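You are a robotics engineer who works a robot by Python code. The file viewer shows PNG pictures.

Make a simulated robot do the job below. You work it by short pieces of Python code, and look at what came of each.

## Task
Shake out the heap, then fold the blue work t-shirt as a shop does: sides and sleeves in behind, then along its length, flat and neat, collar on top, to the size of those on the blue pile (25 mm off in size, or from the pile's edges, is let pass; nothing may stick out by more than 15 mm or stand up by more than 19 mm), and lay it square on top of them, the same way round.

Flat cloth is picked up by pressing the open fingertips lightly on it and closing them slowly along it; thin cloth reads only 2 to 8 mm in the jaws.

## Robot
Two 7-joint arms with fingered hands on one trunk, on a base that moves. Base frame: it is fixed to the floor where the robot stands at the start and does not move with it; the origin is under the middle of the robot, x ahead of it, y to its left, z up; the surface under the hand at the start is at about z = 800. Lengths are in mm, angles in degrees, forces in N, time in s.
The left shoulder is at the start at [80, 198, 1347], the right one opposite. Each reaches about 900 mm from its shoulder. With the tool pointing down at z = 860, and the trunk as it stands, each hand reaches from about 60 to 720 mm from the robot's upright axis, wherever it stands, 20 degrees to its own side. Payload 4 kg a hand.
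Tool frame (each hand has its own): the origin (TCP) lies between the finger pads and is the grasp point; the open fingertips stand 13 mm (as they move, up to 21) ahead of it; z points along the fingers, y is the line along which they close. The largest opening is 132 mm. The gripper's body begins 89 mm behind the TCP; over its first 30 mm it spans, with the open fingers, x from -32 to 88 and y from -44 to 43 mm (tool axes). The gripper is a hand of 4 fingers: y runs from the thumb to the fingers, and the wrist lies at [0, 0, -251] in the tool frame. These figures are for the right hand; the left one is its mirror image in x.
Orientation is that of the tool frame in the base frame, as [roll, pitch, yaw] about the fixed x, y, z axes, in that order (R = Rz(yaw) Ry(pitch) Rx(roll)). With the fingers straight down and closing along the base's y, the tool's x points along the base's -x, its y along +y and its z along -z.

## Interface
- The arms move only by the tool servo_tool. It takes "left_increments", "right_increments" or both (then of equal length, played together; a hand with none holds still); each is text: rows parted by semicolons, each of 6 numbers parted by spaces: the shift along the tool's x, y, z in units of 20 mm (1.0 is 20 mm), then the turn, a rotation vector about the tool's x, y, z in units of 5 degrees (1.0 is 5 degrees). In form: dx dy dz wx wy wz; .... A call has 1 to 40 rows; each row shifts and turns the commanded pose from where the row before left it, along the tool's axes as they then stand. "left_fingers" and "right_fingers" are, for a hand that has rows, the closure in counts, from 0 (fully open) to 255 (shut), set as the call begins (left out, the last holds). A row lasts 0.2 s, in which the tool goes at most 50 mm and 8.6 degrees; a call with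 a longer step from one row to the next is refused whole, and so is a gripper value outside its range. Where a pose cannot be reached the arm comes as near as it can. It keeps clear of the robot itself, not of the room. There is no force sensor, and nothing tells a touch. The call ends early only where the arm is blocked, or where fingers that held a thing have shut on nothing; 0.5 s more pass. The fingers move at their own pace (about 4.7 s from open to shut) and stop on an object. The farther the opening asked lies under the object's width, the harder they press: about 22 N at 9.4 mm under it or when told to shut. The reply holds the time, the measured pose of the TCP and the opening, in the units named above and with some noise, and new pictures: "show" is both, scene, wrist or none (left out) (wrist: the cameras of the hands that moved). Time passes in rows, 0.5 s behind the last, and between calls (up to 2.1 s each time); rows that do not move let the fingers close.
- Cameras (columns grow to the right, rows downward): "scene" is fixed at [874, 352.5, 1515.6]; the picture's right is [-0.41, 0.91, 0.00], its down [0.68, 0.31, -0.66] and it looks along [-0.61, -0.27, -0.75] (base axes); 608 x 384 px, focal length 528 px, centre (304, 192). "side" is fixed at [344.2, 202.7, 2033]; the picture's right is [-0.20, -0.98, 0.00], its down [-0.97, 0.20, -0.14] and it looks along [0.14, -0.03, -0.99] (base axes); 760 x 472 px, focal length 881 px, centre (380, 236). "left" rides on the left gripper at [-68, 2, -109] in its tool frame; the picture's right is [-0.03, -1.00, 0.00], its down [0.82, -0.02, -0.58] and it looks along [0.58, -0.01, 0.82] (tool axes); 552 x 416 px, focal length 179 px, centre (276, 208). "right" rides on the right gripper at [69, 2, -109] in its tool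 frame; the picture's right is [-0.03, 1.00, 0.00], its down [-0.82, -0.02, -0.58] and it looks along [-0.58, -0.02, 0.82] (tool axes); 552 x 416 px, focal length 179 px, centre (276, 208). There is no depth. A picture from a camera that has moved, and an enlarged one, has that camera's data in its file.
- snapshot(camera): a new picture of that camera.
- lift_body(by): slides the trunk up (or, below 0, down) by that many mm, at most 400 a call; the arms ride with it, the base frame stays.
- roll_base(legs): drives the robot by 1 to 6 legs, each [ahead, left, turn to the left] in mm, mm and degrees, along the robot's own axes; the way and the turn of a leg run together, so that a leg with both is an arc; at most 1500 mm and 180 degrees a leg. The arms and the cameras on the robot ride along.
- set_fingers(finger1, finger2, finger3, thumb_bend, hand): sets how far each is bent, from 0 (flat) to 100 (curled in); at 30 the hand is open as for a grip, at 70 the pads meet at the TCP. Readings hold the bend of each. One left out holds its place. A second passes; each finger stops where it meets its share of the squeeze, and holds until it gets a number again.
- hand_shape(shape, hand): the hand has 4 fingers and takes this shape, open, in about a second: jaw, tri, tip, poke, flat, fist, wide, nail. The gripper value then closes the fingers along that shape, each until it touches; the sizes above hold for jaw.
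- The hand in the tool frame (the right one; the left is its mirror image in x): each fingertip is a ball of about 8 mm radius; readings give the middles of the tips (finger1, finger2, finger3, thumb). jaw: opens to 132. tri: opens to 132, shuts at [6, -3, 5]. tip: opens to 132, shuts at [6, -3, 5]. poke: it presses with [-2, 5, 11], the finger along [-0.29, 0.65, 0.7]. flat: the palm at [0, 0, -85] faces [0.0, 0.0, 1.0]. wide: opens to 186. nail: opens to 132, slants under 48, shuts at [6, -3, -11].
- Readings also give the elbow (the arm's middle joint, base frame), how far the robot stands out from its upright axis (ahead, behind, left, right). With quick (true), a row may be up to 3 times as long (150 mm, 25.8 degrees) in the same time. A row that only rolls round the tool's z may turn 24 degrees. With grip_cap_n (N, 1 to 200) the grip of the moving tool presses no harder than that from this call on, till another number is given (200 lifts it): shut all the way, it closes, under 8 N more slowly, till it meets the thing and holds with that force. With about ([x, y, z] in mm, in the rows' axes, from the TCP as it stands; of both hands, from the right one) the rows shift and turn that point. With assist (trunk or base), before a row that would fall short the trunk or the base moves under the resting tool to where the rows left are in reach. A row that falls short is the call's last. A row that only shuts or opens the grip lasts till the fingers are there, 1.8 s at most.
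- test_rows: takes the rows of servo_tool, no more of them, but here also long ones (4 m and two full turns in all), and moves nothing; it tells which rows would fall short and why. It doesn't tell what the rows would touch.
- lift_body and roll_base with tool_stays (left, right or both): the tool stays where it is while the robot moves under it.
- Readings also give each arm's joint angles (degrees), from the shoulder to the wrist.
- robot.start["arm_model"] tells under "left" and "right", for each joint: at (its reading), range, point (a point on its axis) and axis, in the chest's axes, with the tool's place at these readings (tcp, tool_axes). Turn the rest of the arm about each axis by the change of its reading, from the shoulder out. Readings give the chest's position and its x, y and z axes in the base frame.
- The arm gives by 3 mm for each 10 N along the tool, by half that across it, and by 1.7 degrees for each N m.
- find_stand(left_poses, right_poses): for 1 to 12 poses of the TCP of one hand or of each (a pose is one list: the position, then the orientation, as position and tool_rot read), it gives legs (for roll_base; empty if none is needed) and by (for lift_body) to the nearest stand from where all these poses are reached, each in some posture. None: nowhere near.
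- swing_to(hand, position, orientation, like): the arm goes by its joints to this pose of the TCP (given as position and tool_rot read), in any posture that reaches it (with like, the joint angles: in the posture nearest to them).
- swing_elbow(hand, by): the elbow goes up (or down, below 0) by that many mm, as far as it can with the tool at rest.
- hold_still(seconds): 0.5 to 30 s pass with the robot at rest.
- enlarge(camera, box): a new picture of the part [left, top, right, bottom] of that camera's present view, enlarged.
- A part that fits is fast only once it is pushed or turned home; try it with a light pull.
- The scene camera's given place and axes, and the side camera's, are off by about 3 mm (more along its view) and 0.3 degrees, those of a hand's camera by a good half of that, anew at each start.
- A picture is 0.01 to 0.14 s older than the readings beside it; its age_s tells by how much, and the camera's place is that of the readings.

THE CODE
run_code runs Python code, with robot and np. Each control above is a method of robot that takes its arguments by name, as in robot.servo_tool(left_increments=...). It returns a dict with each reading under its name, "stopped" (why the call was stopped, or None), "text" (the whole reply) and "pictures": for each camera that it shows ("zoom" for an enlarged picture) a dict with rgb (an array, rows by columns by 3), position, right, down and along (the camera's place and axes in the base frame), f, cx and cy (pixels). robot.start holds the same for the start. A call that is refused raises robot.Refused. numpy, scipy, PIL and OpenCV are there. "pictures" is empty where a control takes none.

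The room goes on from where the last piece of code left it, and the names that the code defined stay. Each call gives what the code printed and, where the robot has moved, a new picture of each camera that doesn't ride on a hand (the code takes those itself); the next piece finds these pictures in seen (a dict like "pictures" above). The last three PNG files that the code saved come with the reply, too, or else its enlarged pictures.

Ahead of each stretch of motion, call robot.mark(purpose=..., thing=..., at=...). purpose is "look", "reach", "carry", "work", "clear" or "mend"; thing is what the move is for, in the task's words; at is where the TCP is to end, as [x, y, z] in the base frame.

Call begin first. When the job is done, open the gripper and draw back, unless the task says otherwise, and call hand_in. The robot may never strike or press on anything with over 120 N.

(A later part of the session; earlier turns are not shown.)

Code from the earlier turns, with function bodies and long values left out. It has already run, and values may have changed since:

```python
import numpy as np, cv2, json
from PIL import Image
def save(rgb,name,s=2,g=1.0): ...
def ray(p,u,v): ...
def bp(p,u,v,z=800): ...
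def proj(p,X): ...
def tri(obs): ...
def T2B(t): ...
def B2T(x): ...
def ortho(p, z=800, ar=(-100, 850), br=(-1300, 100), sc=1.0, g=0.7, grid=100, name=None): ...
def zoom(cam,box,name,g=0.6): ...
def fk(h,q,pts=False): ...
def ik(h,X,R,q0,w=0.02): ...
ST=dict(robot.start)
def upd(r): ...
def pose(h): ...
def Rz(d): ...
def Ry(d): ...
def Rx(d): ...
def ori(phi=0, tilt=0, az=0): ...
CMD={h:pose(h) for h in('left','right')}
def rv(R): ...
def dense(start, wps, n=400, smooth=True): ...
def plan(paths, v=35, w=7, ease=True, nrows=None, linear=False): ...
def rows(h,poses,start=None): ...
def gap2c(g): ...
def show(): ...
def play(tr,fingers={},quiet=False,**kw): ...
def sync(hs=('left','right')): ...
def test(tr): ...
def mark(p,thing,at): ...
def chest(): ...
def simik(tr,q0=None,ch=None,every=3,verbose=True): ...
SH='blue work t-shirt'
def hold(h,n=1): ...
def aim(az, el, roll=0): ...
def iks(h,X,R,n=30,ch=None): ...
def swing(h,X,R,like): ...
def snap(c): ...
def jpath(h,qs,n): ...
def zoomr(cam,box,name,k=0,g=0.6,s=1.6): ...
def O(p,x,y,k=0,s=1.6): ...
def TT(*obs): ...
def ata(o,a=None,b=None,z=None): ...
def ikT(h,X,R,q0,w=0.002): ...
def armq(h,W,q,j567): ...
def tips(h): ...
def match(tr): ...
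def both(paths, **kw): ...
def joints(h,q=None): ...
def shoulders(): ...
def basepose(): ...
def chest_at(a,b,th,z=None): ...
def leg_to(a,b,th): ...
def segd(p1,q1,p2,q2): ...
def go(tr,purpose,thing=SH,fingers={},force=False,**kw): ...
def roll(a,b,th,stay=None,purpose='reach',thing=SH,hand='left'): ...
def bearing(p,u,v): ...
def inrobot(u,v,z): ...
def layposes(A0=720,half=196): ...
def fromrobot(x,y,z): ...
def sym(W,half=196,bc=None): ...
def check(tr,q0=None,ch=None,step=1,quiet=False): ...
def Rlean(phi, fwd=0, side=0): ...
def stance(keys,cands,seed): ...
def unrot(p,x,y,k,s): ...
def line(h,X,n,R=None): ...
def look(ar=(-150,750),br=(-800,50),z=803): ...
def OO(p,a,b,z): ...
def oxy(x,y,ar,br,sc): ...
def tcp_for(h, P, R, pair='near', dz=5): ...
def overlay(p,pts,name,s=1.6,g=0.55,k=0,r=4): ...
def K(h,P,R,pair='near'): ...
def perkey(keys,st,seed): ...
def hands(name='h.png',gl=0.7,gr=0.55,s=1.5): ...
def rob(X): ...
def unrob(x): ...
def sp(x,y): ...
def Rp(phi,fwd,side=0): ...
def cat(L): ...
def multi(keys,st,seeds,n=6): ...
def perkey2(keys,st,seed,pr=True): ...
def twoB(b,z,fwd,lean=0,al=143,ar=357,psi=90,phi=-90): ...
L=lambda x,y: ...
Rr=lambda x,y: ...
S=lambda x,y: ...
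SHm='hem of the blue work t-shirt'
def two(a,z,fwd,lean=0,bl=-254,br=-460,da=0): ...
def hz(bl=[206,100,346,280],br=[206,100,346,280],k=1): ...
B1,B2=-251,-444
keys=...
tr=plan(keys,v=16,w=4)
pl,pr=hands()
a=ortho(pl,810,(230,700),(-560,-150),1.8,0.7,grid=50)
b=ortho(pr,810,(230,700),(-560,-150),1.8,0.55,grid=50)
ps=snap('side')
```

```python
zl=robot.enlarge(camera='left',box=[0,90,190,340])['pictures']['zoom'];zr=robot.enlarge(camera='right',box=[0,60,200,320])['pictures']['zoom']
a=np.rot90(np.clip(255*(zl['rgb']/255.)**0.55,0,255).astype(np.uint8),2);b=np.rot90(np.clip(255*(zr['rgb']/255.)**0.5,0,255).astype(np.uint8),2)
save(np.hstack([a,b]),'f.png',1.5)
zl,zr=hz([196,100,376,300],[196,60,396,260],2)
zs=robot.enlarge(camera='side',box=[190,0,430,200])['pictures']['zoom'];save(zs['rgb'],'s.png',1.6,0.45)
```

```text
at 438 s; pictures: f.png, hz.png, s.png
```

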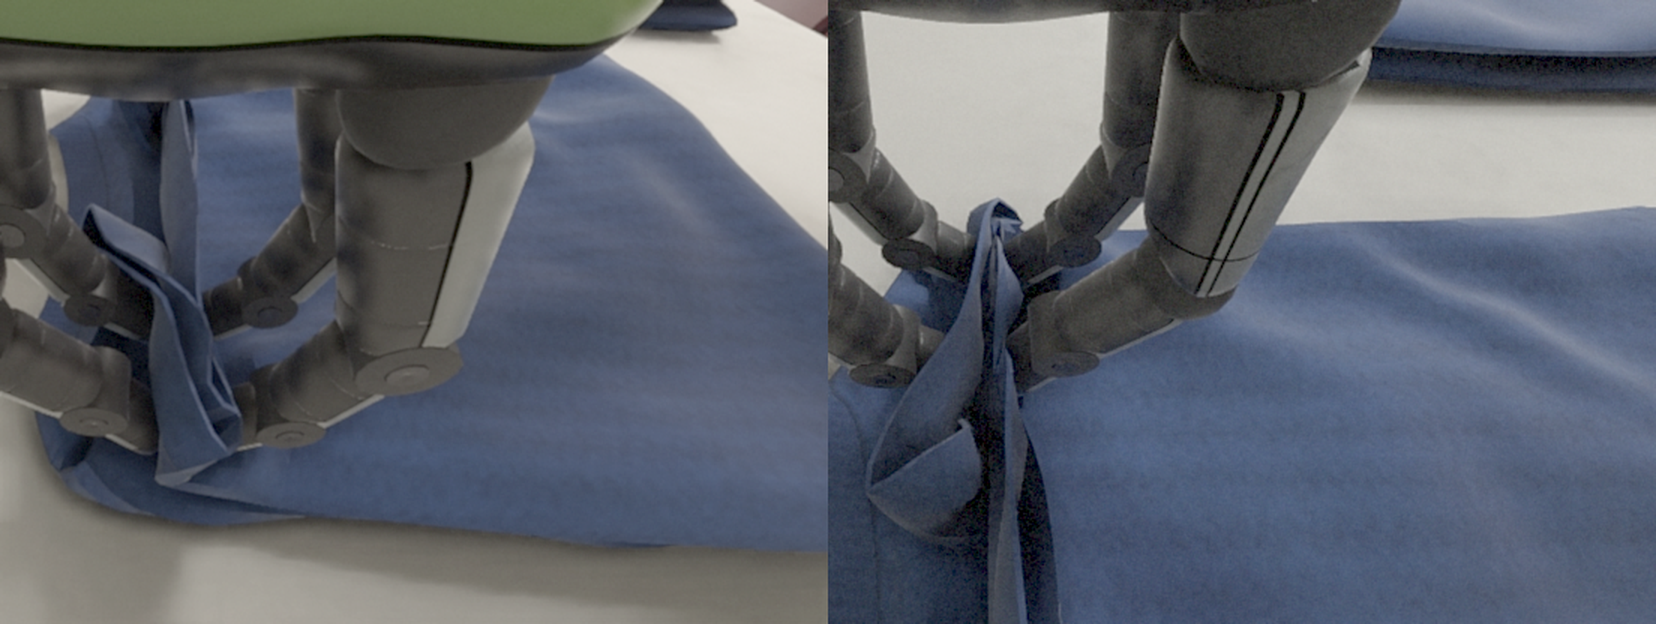

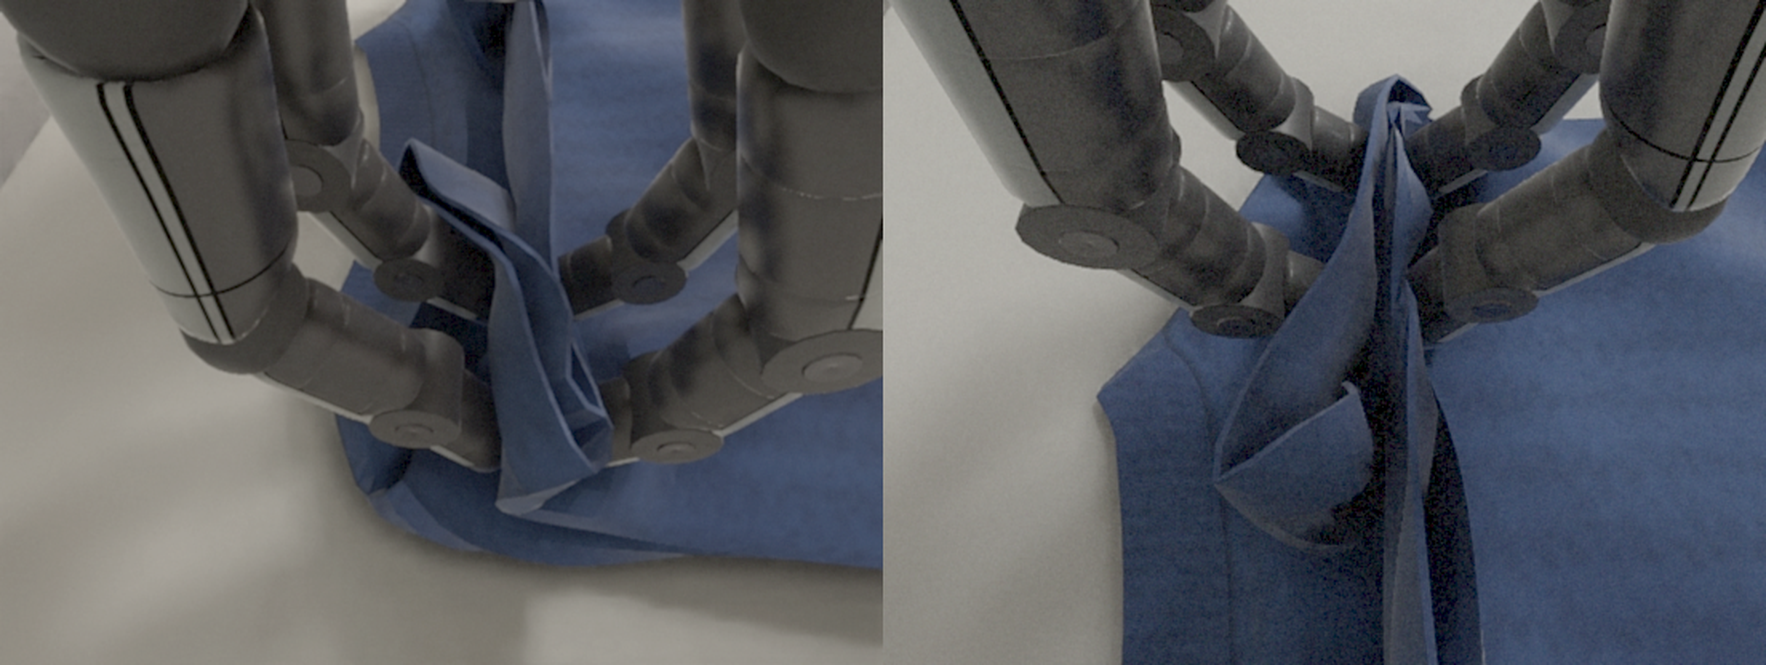

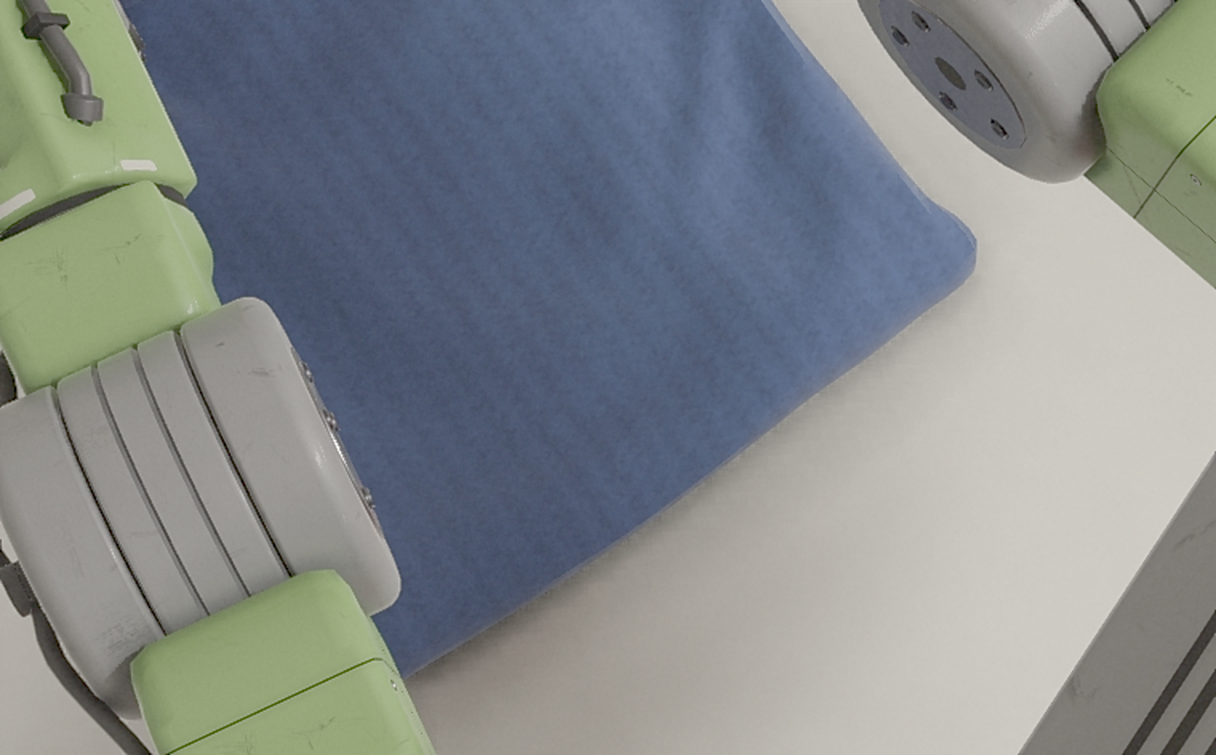

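```python
q0={h:np.array(ST[h+'_joint angles']) for h in('left','right')}
bp=basepose()
keys=cat([two(600,833,-4,0,-250,-446,4),two(610,833,-6,0,-248,-451),two(610,818,-6,0,-248,-451),two(589,816,-12,0,-248,-451)])
perkey2(keys,(bp[0],bp[1],bp[2],1262),q0)
tr=plan(cat([two(600,834,-4,0,-250,-446,4),two(610,834,-6,0,-248,-451)]),nrows=10,ease=False)
r=go(tr,'work',SHm,fingers={'left':gap2c(54),'right':gap2c(54)})
print(tips('left'),tips('right'))
zl,zr=hz([176,90,376,290],[176,70,396,270],2)
pl,pr=hands()
a=ortho(pl,812,(500,700),(-560,-150),1.8,0.7,grid=20);b=ortho(pr,812,(500,700),(-560,-150),1.8,0.55,grid=20)
Image.fromarray(np.hstack([a,b])).save('o.png')
```

```text
(np.float64(-50.00902594984264), np.float64(-343.9614765108848), np.float64(0.5999999999999979), 1262) 196/0/320/38/44 203/0/338/35/56 203/0/341/33/60 203/4/347/36/71 [ -10.   72.  -12.   19.   37. -110. -135.] [  -8.   72.  -12.   19.   37. -110.   44.]
left end q [ -10.   59.   11.   14.   36. -110. -136.] {'err': 0, 'j2': 42, 'marg': 36, 'wb': -152, 'zmin': 1084, 'body': 313}
right end q [  -9.   56.   15.   15.   37. -111.   45.] {'err': 0, 'j2': 37, 'marg': 47, 'wb': -444, 'zmin': 1084, 'body': 307}
arms apart 193 OK
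t 441.1 rows 10
left [ 611.8 -248.8  834.2] err [ 1.8 -0.8  0.2] 0.3 deg gap 54.7 q [-9.8, 56.2, 14.3, 15.7, 37.2, -112.0, -134.3]
right [ 612.5 -451.4  833.5] err [ 2.5 -0.4 -0.5] 0.3 deg gap 53.6 q [-8.4, 53.3, 18.6, 14.6, 37.5, -112.3, 45.5]
[[ 576.3 -230.9  832.8]
 [ 575.9 -266.8  832.7]
 [ 646.1 -267.6  825.5]
 [ 646.3 -231.2  825.7]] [[ 647.1 -433.7  824.6]
 [ 646.9 -469.4  824.1]
 [ 577.2 -469.6  831.6]
 [ 576.9 -433.8  831.8]]
at 441 s; pictures: scene, side, hz.png, h.png, o.png
```

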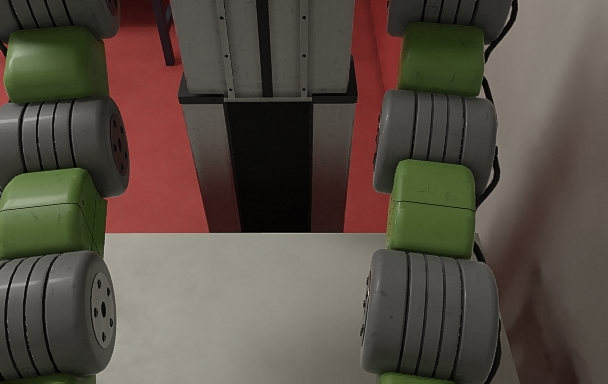

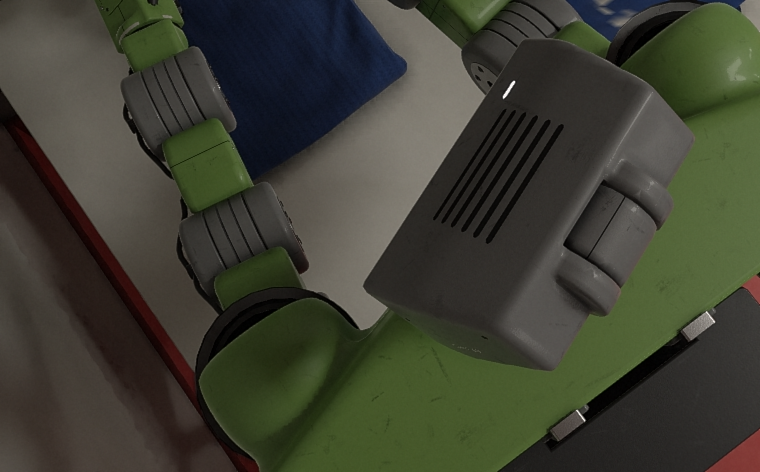

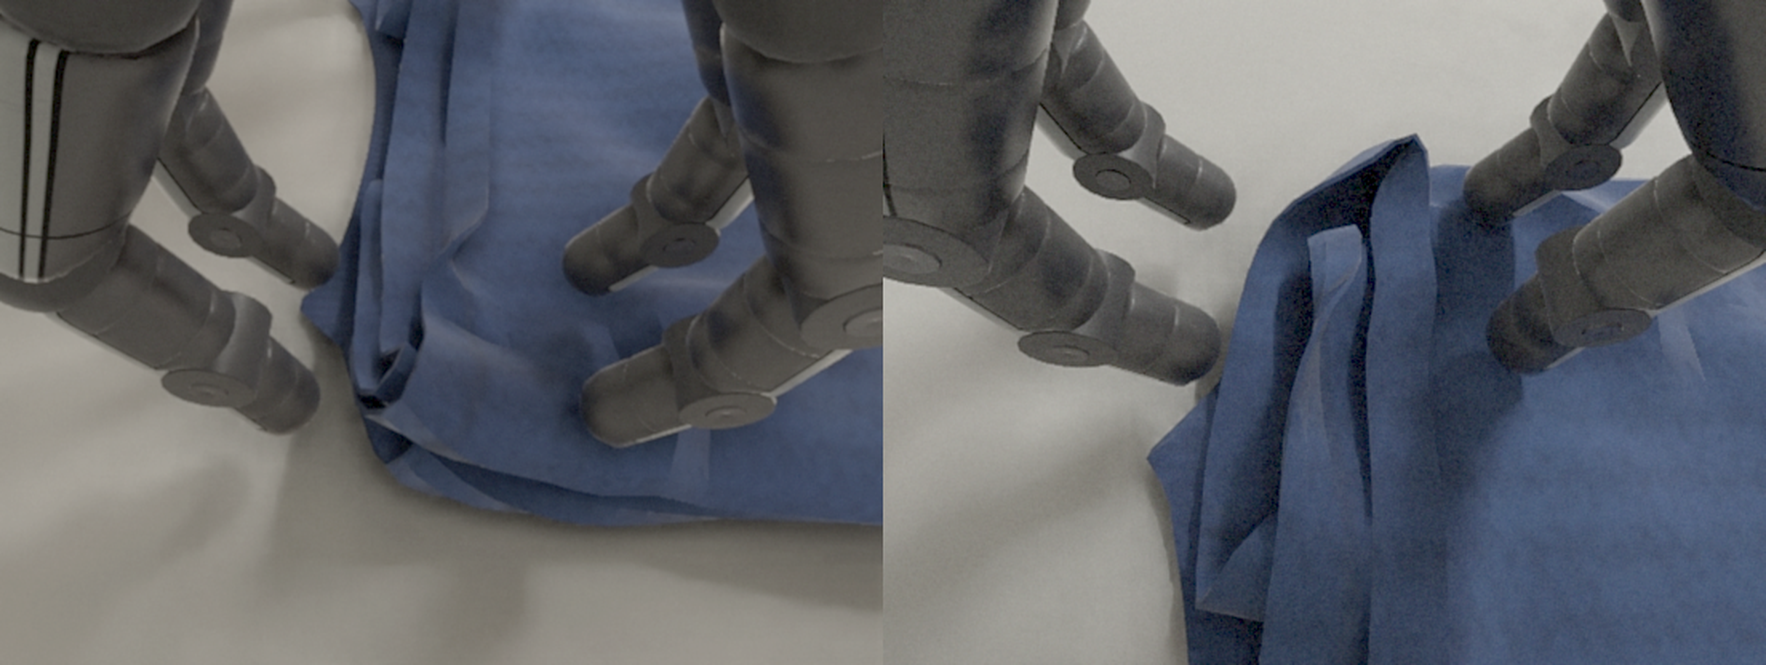

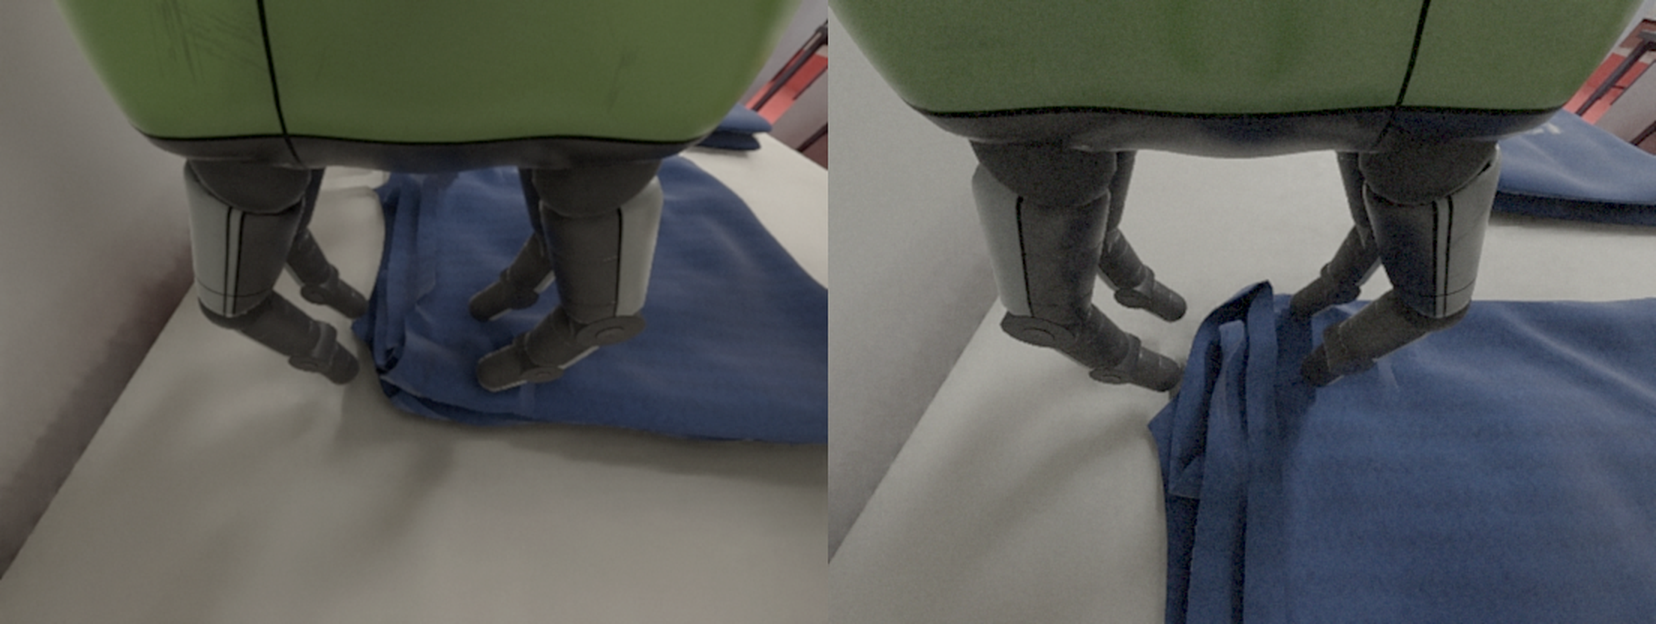

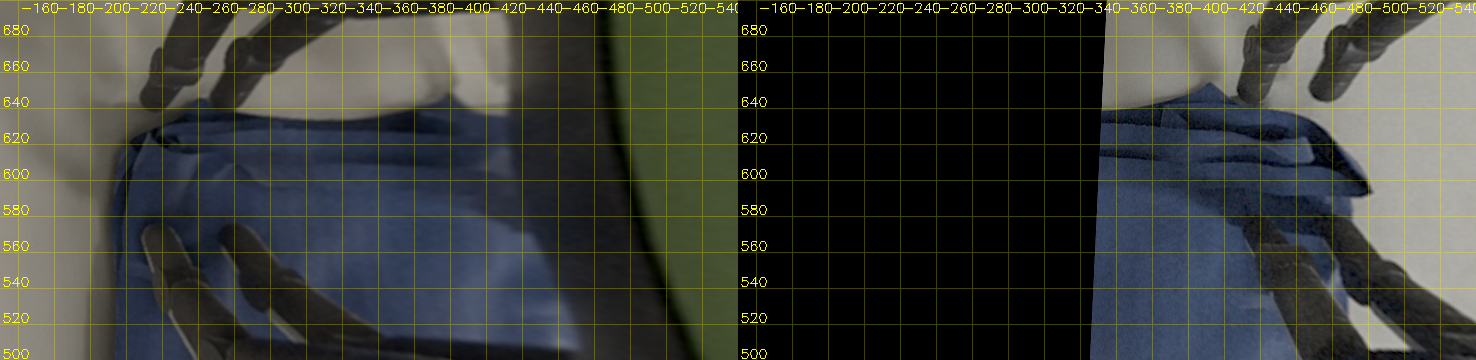

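```python
B1,B2=-250,-450
tr=plan(cat([two(610,818.3,-6,0,B1,B2)]),nrows=4,ease=False)
r=go(tr,'reach',SH)
print(tips('left'),tips('right'),ST['chest position'])
zl,zr=hz([176,90,376,290],[176,70,396,270],2)
```

```text
left end q [ -10.   61.    6.   16.   35. -107. -137.] {'err': 0, 'j2': 58, 'marg': 35, 'wb': -152, 'zmin': 1068, 'body': 336}
right end q [  -9.   57.   11.   15.   36. -108.   44.] {'err': 0, 'j2': 55, 'marg': 53, 'wb': -450, 'zmin': 1068, 'body': 335}
arms apart 200 OK
t 442.4 rows 4
left [ 611.8 -250.3  820.1] err [ 1.8 -0.3  1.8] 0.3 deg gap 54.4 q [-10.0, 60.0, 7.5, 15.8, 35.3, -108.0, -136.2]
right [ 612.3 -450.3  819.5] err [ 2.3 -0.3  1.2] 0.4 deg gap 53.6 q [-8.5, 55.7, 13.6, 14.9, 35.9, -109.0, 43.9]
[[ 576.2 -232.4  818.7]
 [ 575.9 -268.3  818.6]
 [ 646.  -269.1  811.4]
 [ 646.3 -232.7  811.6]] [[ 646.9 -432.5  810.6]
 [ 646.8 -468.2  810. ]
 [ 577.1 -468.5  817.6]
 [ 576.7 -432.7  817.8]] [357.9, 63.5, 1258.6]
at 442 s; pictures: scene, side, hz.png
```

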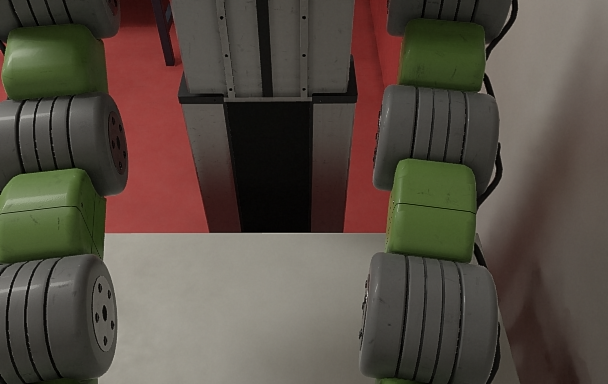

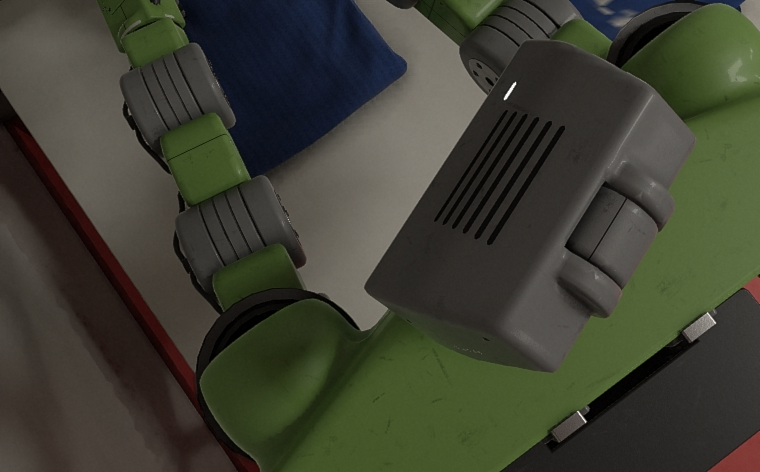

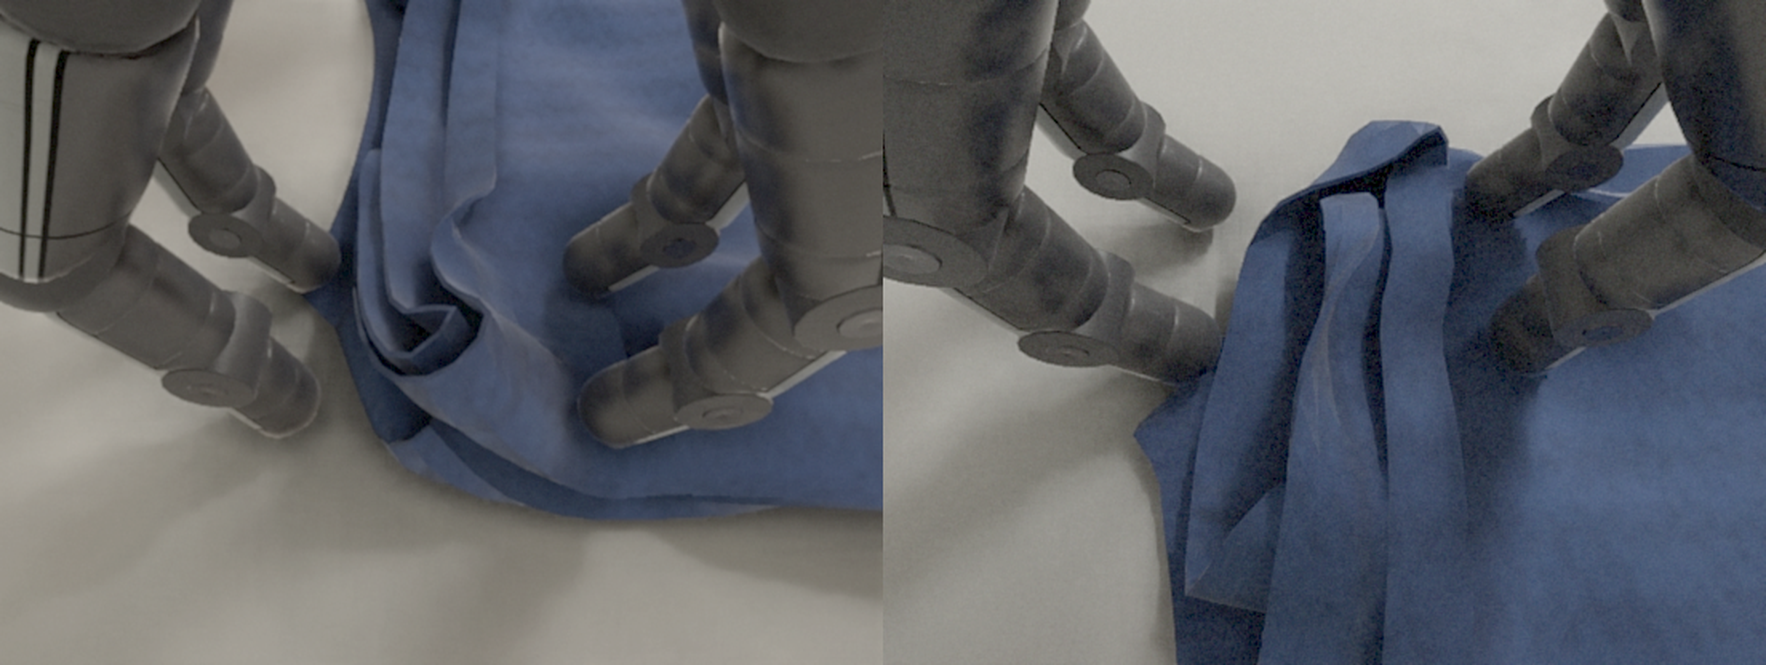

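```python
tr=plan(cat([two(606,817.0,-7,0,B1,B2),two(589,815.8,-10,0,B1,B2)]),nrows=8,ease=False,linear=True)
tr={h:p+[p[-1]]*3 for h,p in tr.items()}
r=go(tr,'reach',SH,fingers={'left':255,'right':255})
print(tips('left'),tips('right'),ST['chest position'])
zl,zr=hz([176,90,376,290],[176,70,396,270],2)
```

```text
left end q [ -10.   60.    9.   13.   38. -111. -135.] {'err': 0, 'j2': 60, 'marg': 35, 'wb': -152, 'zmin': 1063, 'body': 337}
right end q [  -9.   56.   14.   12.   38. -112.   46.] {'err': 0, 'j2': 56, 'marg': 52, 'wb': -450, 'zmin': 1063, 'body': 336}
arms apart 200 OK
t 445.0 rows 11
left [ 591.2 -250.8  821. ] err [ 2.2 -0.8  5.2] 0.2 deg gap 4.3 q [-9.9, 58.6, 8.8, 15.9, 39.0, -113.6, -133.3]
right [ 591.1 -449.7  819.3] err [2.1 0.3 3.5] 0.2 deg gap 11.2 q [-8.6, 54.9, 13.1, 16.3, 39.7, -115.2, 47.2]
[[ 575.4 -232.3  817.3]
 [ 575.6 -267.7  817.2]
 [ 600.3 -268.7  813.8]
 [ 601.3 -233.4  813.2]] [[ 606.9 -432.   809.8]
 [ 600.1 -466.7  810.2]
 [ 574.1 -467.4  816. ]
 [ 574.7 -431.   816.4]] [356.6, 63.0, 1260.2]
at 445 s; pictures: scene, side, hz.png
```

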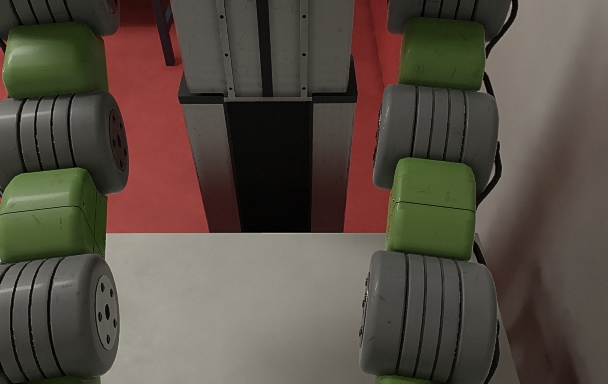

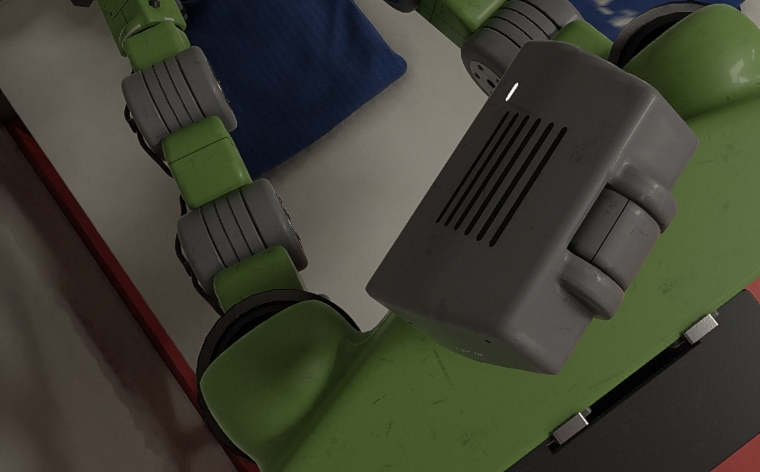

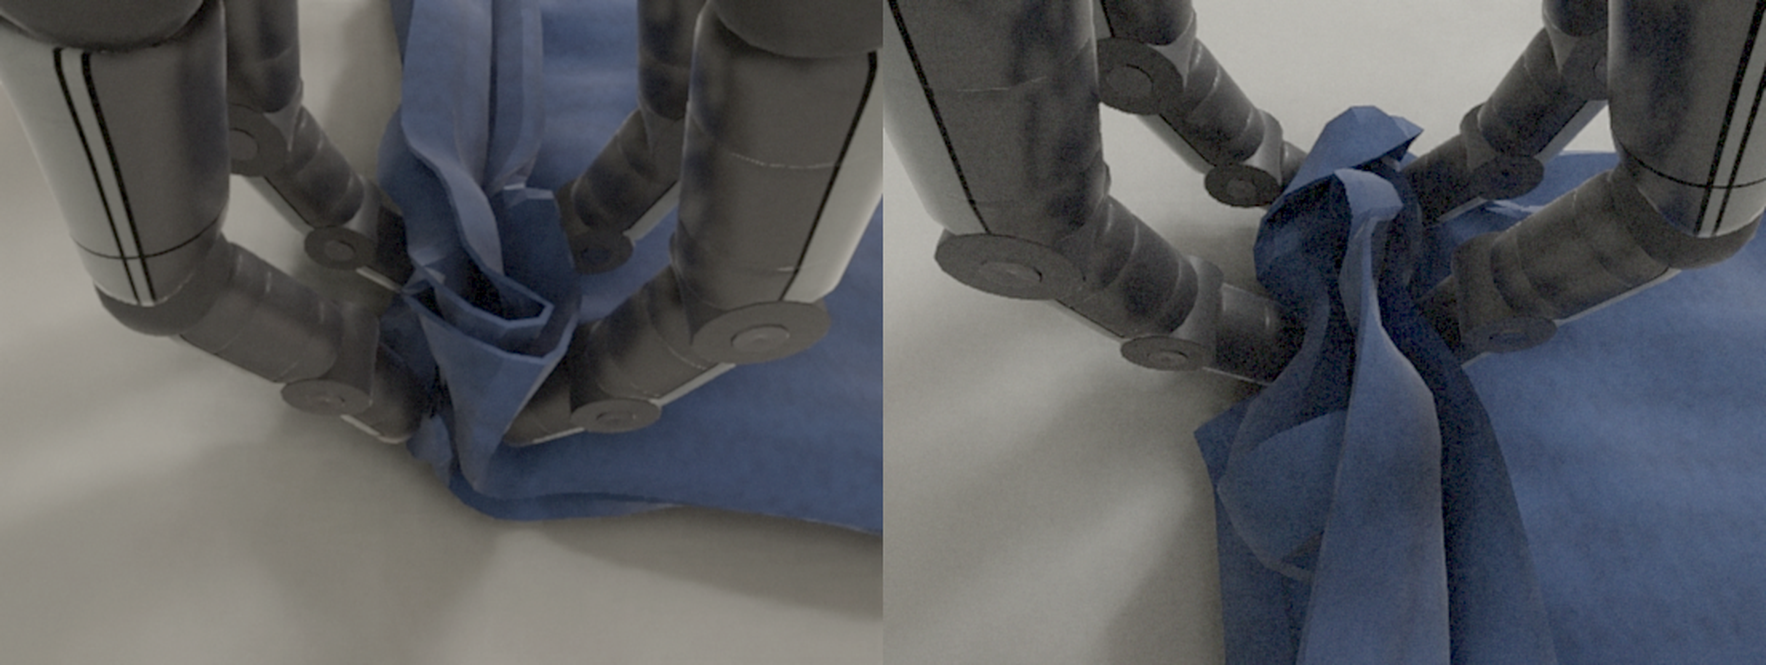

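```python
tr=plan(cat([two(587,835,-8,0,B1,B2),two(578,880,-2,0,B1,B2)]),v=12,w=4)
r=go(tr,'carry',SH)
print(tips('left'),tips('right'),ST['chest position'])
pl,pr=hands()
zl,zr=hz([156,70,396,330],[156,70,396,330],2)
```

```text
left end q [ -10.   32.   43.   26.   47. -129. -124.] {'err': 0, 'j2': 32, 'marg': 35, 'wb': -152, 'zmin': 1067, 'body': 296}
right end q [  -9.   30.   45.   25.   47. -129.   56.] {'err': 0, 'j2': 30, 'marg': 35, 'wb': -450, 'zmin': 1067, 'body': 296}
arms apart 200 OK
t 447.9 rows 8
left [ 577.7 -250.2  880.7] err [-0.3 -0.2  0.7] 0.2 deg gap 5.0 q [-10.7, 30.6, 45.0, 26.0, 47.5, -130.2, -122.8]
right [ 580.2 -449.6  880.7] err [2.2 0.4 0.7] 0.3 deg gap 9.4 q [-9.3, 30.0, 44.8, 27.4, 48.3, -131.2, 57.8]
[[ 566.1 -231.6  876.2]
 [ 563.9 -268.6  876.4]
 [ 582.  -267.9  875.4]
 [ 585.2 -232.3  876.3]] [[ 589.8 -430.7  876.4]
 [ 583.8 -466.7  875. ]
 [ 567.2 -467.5  875.7]
 [ 570.7 -431.2  878.4]] [358.1, 63.5, 1259.5]
at 448 s; pictures: scene, side, h.png, hz.png
```

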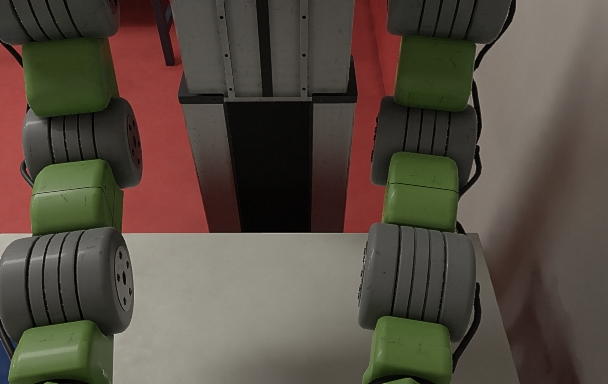

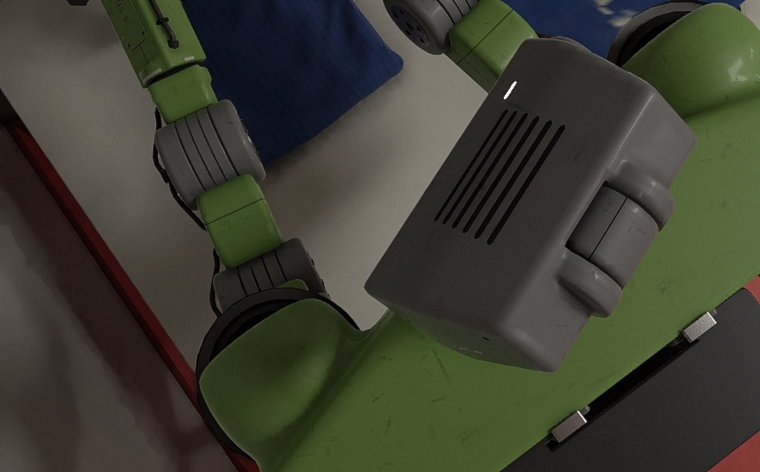

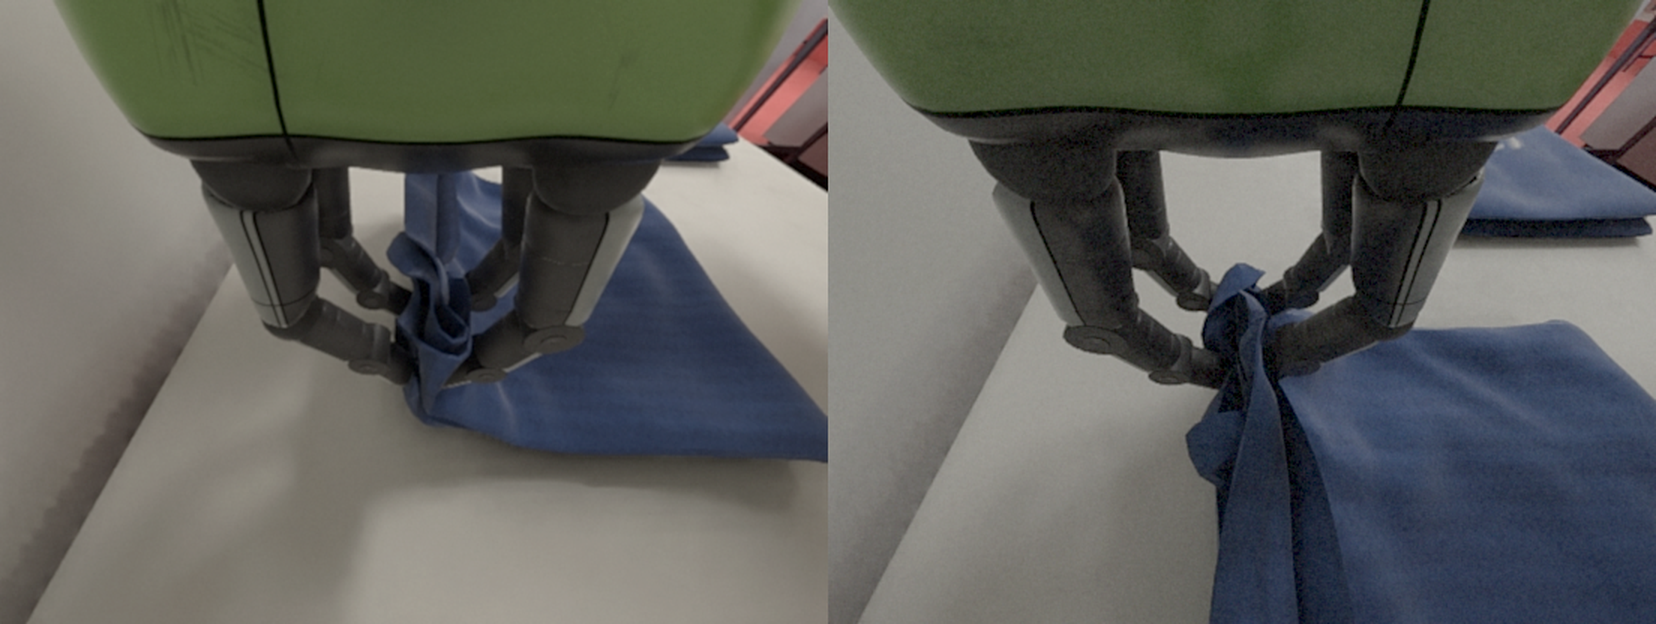

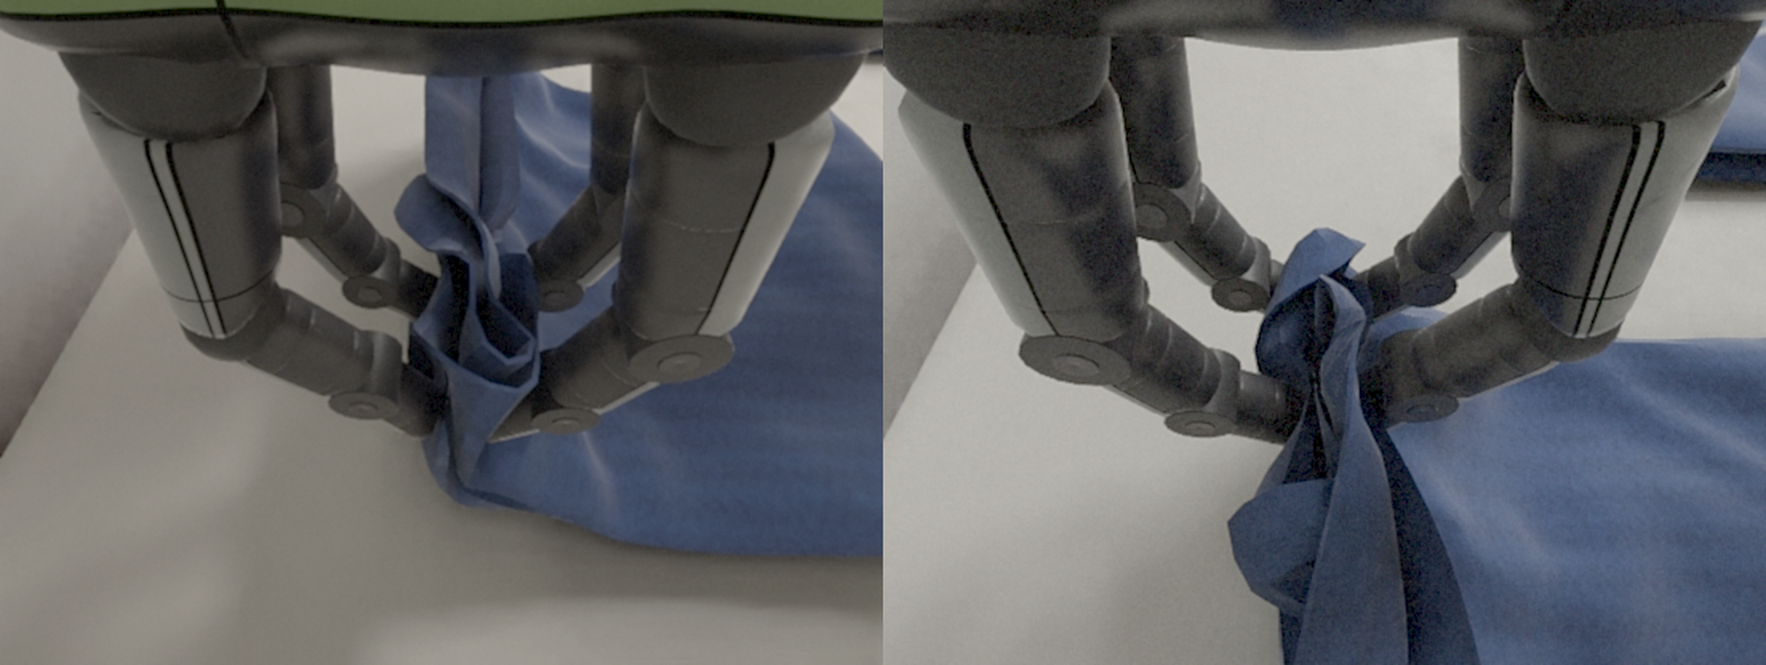

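```python
print([ (k,ST[k]) for k in ST if 'stand' in k or 'out' in k])
pc=snap('scene')
print('dark leg foot',ata((pc,170,66),z=0))
print('floor seen',[ata((pc,u,v),z=0).round() for u,v in[(0,0),(0,230),(150,0),(0,100)]])
def twoB(b,z,fwd,am=240,psi=90,lean=0,sp=200):
    d=Rz(psi)@np.array([0,sp/2,0]);c=np.array([am,b,z],float)
    return {'left':(c+d,Rz(psi)@Rp(90,fwd,-lean)),'right':(c-d,Rz(psi)@Rp(-90,fwd,lean))}
q0={h:np.array(ST[h+'_joint angles']) for h in('left','right')}
keys=cat([two(560,1000,6,0,B1,B2),two(520,1080,18,0,B1,B2),two(490,1150,28,0,B1,B2)])
q1,_=perkey2(keys,(-50,-344,0.6,1340),q0)
res=[]
for st in[(-150,-1295,55),(-150,-1250,55),(-150,-1250,45),(-150,-1200,45),(-170,-1280,65),(-130,-1300,50),(-170,-1200,60)]:
    keys=cat([twoB(-760,1150,30,200,(90+st[2])/2),twoB(-625,1150,30),twoB(-640,1100,30),twoB(-720,1020,30),twoB(-820,930,28),twoB(-900,865,25),twoB(-970,870,15),twoB(-930,850,0)])
    perkey2(keys,st+(1340,),q1)
```

```text
[('stands out', [700.0, 280.0, 280.0, 280.0]), ("left joints allow a turn about the tool's z of", [60.0, -300.0]), ("right joints allow a turn about the tool's z of", [120.0, -240.0])]
dark leg foot [-1621.8  -953.1     0. ]
floor seen [array([-2256., -2026.,     0.]), array([ -616., -1396.,     0.]), array([-2257., -1175.,     0.]), array([-1358., -1681.,     0.])]
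(-50, -344, 0.6, 1340) 199/0/269/28/14 199/0/242/20/-4 199/0/234/16/-15 [ -17.  -14.   88.   65.   50. -146. -110.] [ -14.  -15.   88.   67.   52. -147.   70.]
(-150, -1295, 55, 1340) 199/0/249/25/4 180/6/300/38/36 180/0/286/42/29 184/36/255/43/10 197/71/244/47/-3 208/89/248/50/-8 204/101/252/41/-12 188/50/244/42/-4 [ -30.   -4.   54.   48.   42. -122.  -73.] [ -1.  80. -23.   5.  24. -83. -10.]
(-150, -1250, 55, 1340) 198/0/242/21/-3 179/0/282/32/28 178/0/270/36/20 173/0/247/39/3 160/0/246/43/-8 146/0/239/47/-12 140/0/226/40/-15 159/0/246/35/-9 [ -36.   -9.   58.   50.   42. -122.  -67.] [   3.    7.   35.   61.   46. -128.    8.]
(-150, -1250, 45, 1340) 199/0/229/19/-12 178/4/275/26/17 178/0/261/31/10 183/37/239/35/-6 196/72/242/40/-18 206/88/253/45/-21 202/101/248/38/-24 187/50/241/39/-19 [ -27.  -19.   63.   56.   43. -124.  -65.] [ -9.  80. -23.   5.  24. -83. -12.]
(-150, -1200, 45, 1340) 199/0/230/15/-21 178/0/258/19/9 177/0/248/25/2 170/0/238/30/-13 156/0/251/36/-22 139/0/239/41/-23 132/0/227/36/-25 154/0/250/35/-23 [ -34.  -23.   65.   57.   43. -124.  -58.] [  -5.    5.   36.   61.   46. -128.    6.]
(-170, -1280, 65, 1340) 194/0/253/28/12 177/0/299/46/51 176/0/288/49/43 170/0/258/48/23 156/0/244/50/8 140/0/241/53/-2 134/0/226/41/-8 155/0/244/36/8 [ -42.   10.   44.   41.   40. -118.  -74.] [  14.    8.   34.   60.   46. -128.    6.]
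(-130, -1300, 50, 1340) 200/0/240/23/-3 183/16/294/34/28 182/7/279/38/20 186/27/247/41/1 197/65/240/45/-12 208/85/248/49/-17 206/98/254/40/-22 188/43/239/39/-13 [ -24.  -14.   59.   54.   43. -124.  -73.] [ -8.  81. -23.   5.  24. -82.  -8.]
(-170, -1200, 60, 1340) 193/0/242/18/-2 176/0/271/30/29 174/0/261/35/22 164/0/246/37/6 146/0/239/42/-3 122/0/216/46/-12 115/0/202/38/-18 141/0/237/32/-4 [ -47.   -3.   56.   44.   41. -120.  -62.] [  15.   -4.   42.   66.   48. -131.    3.]
at 448 s; pictures: none, as the robot has not moved
```

```python
def clear(st):
    a,b,th=st[:3];R=Rz(-th)
    d=R@np.array([50-a,-1541-b,0]);dx=max(0,d[0]-243,-280-d[0]);dy=max(0,abs(d[1])-228)
    col=max((Rz(th)@np.array([x,y,0]))[0]+a for x in(-55,-280) for y in(-125,125))
    return round(np.hypot(dx,dy)-25),round(-col)
out=[]
import time;t0=time.time()
for a in(-130,-160):
  for b in(-1250,-1275,-1300):
    for th in(50,60,70):
      for zt in(1300,1360):
        st=(a,b,th,zt)
        keys=cat([twoB(-760,1150,34,200,(90+th)/2),twoB(-625,1150,38),twoB(-640,1100,36),twoB(-720,1020,32),twoB(-820,930,26),twoB(-900,865,18),twoB(-965,870,8)])
        q,w=perkey2(keys,st,q1,pr=False)
        out.append((st,[round(float(x)) for x in w],clear(st)))
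for o in out:
    if o[1][1]<2: print(o)
print(time.time()-t0)
```

```text
((-130, -1250, 50, 1300), [156, 0, 233, 17, -28], (72, 70))
((-130, -1250, 50, 1360), [154, 0, 232, 27, -24], (72, 70))
((-130, -1250, 60, 1300), [151, 0, 212, 19, -18], (48, 49))
((-130, -1250, 60, 1360), [149, 0, 216, 29, -15], (48, 49))
((-130, -1250, 70, 1300), [141, 0, 190, 21, -24], (16, 31))
((-130, -1250, 70, 1360), [139, 0, 196, 30, -21], (16, 31))
((-130, -1275, 50, 1300), [160, 0, 238, 19, -26], (56, 70))
((-130, -1275, 50, 1360), [158, 0, 232, 30, -22], (56, 70))
((-130, -1275, 60, 1300), [155, 0, 223, 21, -16], (36, 49))
((-130, -1275, 60, 1360), [154, 0, 226, 31, -13], (36, 49))
((-130, -1275, 70, 1300), [148, 0, 201, 24, -19], (7, 31))
((-130, -1275, 70, 1360), [146, 0, 206, 33, -17], (7, 31))
((-130, -1300, 50, 1300), [164, 0, 240, 22, -23], (40, 70))
((-130, -1300, 50, 1360), [162, 0, 235, 32, -20], (40, 70))
((-130, -1300, 60, 1300), [160, 0, 234, 24, -13], (23, 49))
((-130, -1300, 60, 1360), [158, 0, 237, 34, -11], (23, 49))
((-130, -1300, 70, 1300), [154, 0, 212, 27, -15], (-1, 31))
((-130, -1300, 70, 1360), [152, 0, 216, 36, -13], (-1, 31))
((-160, -1250, 50, 1300), [149, 0, 241, 19, -19], (95, 100))
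((-160, -1250, 50, 1360), [147, 0, 237, 29, -16], (95, 100))
((-160, -1250, 60, 1300), [143, 0, 222, 21, -12], (74, 79))
((-160, -1250, 60, 1360), [141, 0, 225, 31, -10], (74, 79))
((-160, -1250, 70, 1300), [133, 0, 201, 22, -18], (44, 61))
((-160, -1250, 70, 1360), [131, 0, 206, 32, -16], (44, 61))
((-160, -1275, 50, 1300), [154, 0, 243, 21, -18], (79, 100))
((-160, -1275, 50, 1360), [152, 0, 238, 31, -15], (79, 100))
((-160, -1275, 60, 1300), [149, 0, 233, 23, -7], (62, 79))
((-160, -1275, 60, 1360), [147, 0, 236, 33, -5], (62, 79))
((-160, -1275, 70, 1300), [140, 0, 212, 25, -14], (35, 61))
((-160, -1275, 70, 1360), [138, 0, 216, 35, -12], (35, 61))
((-160, -1300, 60, 1300), [154, 0, 245, 26, -5], (49, 79))
((-160, -1300, 60, 1360), [152, 0, 245, 36, -3], (49, 79))
((-160, -1300, 70, 1300), [146, 0, 224, 29, -9], (27, 61))
((-160, -1300, 70, 1360), [145, 0, 227, 38, -8], (27, 61))
14.022046089172363
at 448 s; pictures: none, as the robot has not moved
```

```python
tr=plan(cat([two(548,965,10,0,B1,B2),two(495,1052,27,0,B1,B2)]),v=18,w=4)
r=go(tr,'carry',SH)
if r and not r['stopped']:
    mark('carry',SH,CMD['left'][0]+[0,0,100])
    r=upd(robot.lift_body(by=100));print(r['stopped']);sync();show();print(ST['chest position'])
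    pl,pr=hands()
    pc=snap('scene');save(pc['rgb'],'s.png',2,0.6)
```

```text
left end q [ -16.  -15.   87.   64.   48. -142. -113.] {'err': 0, 'j2': -15, 'marg': 22, 'wb': -141, 'zmin': 1080, 'body': 234}
right end q [ -15.  -15.   86.   66.   49. -144.   68.] {'err': 0, 'j2': -15, 'marg': 20, 'wb': -450, 'zmin': 1077, 'body': 235}
arms apart 200 OK
t 451.7 rows 13
left [ 495.5 -250.5 1052.2] err [ 0.5 -0.5  0.2] 0.2 deg gap 4.3 q [-16.4, -16.0, 87.7, 63.7, 46.8, -140.5, -114.2]
right [ 496.6 -450.4 1051.9] err [ 1.6 -0.4 -0.1] 0.2 deg gap 8.6 q [-14.9, -16.7, 87.2, 65.6, 47.4, -141.1, 66.1]
None
left [ 496.  -250.8 1152.6] err [0. 0. 0.] 0.0 deg gap 4.3 q [-16.5, -15.9, 88.1, 63.4, 46.8, -140.6, -114.1]
right [ 497.  -449.7 1152.2] err [0. 0. 0.] 0.0 deg gap 8.6 q [-14.9, -16.5, 87.4, 65.4, 47.6, -141.4, 66.4]
[356.6, 62.9, 1363.2]
at 454 s; pictures: scene, side, h.png, s.png
```

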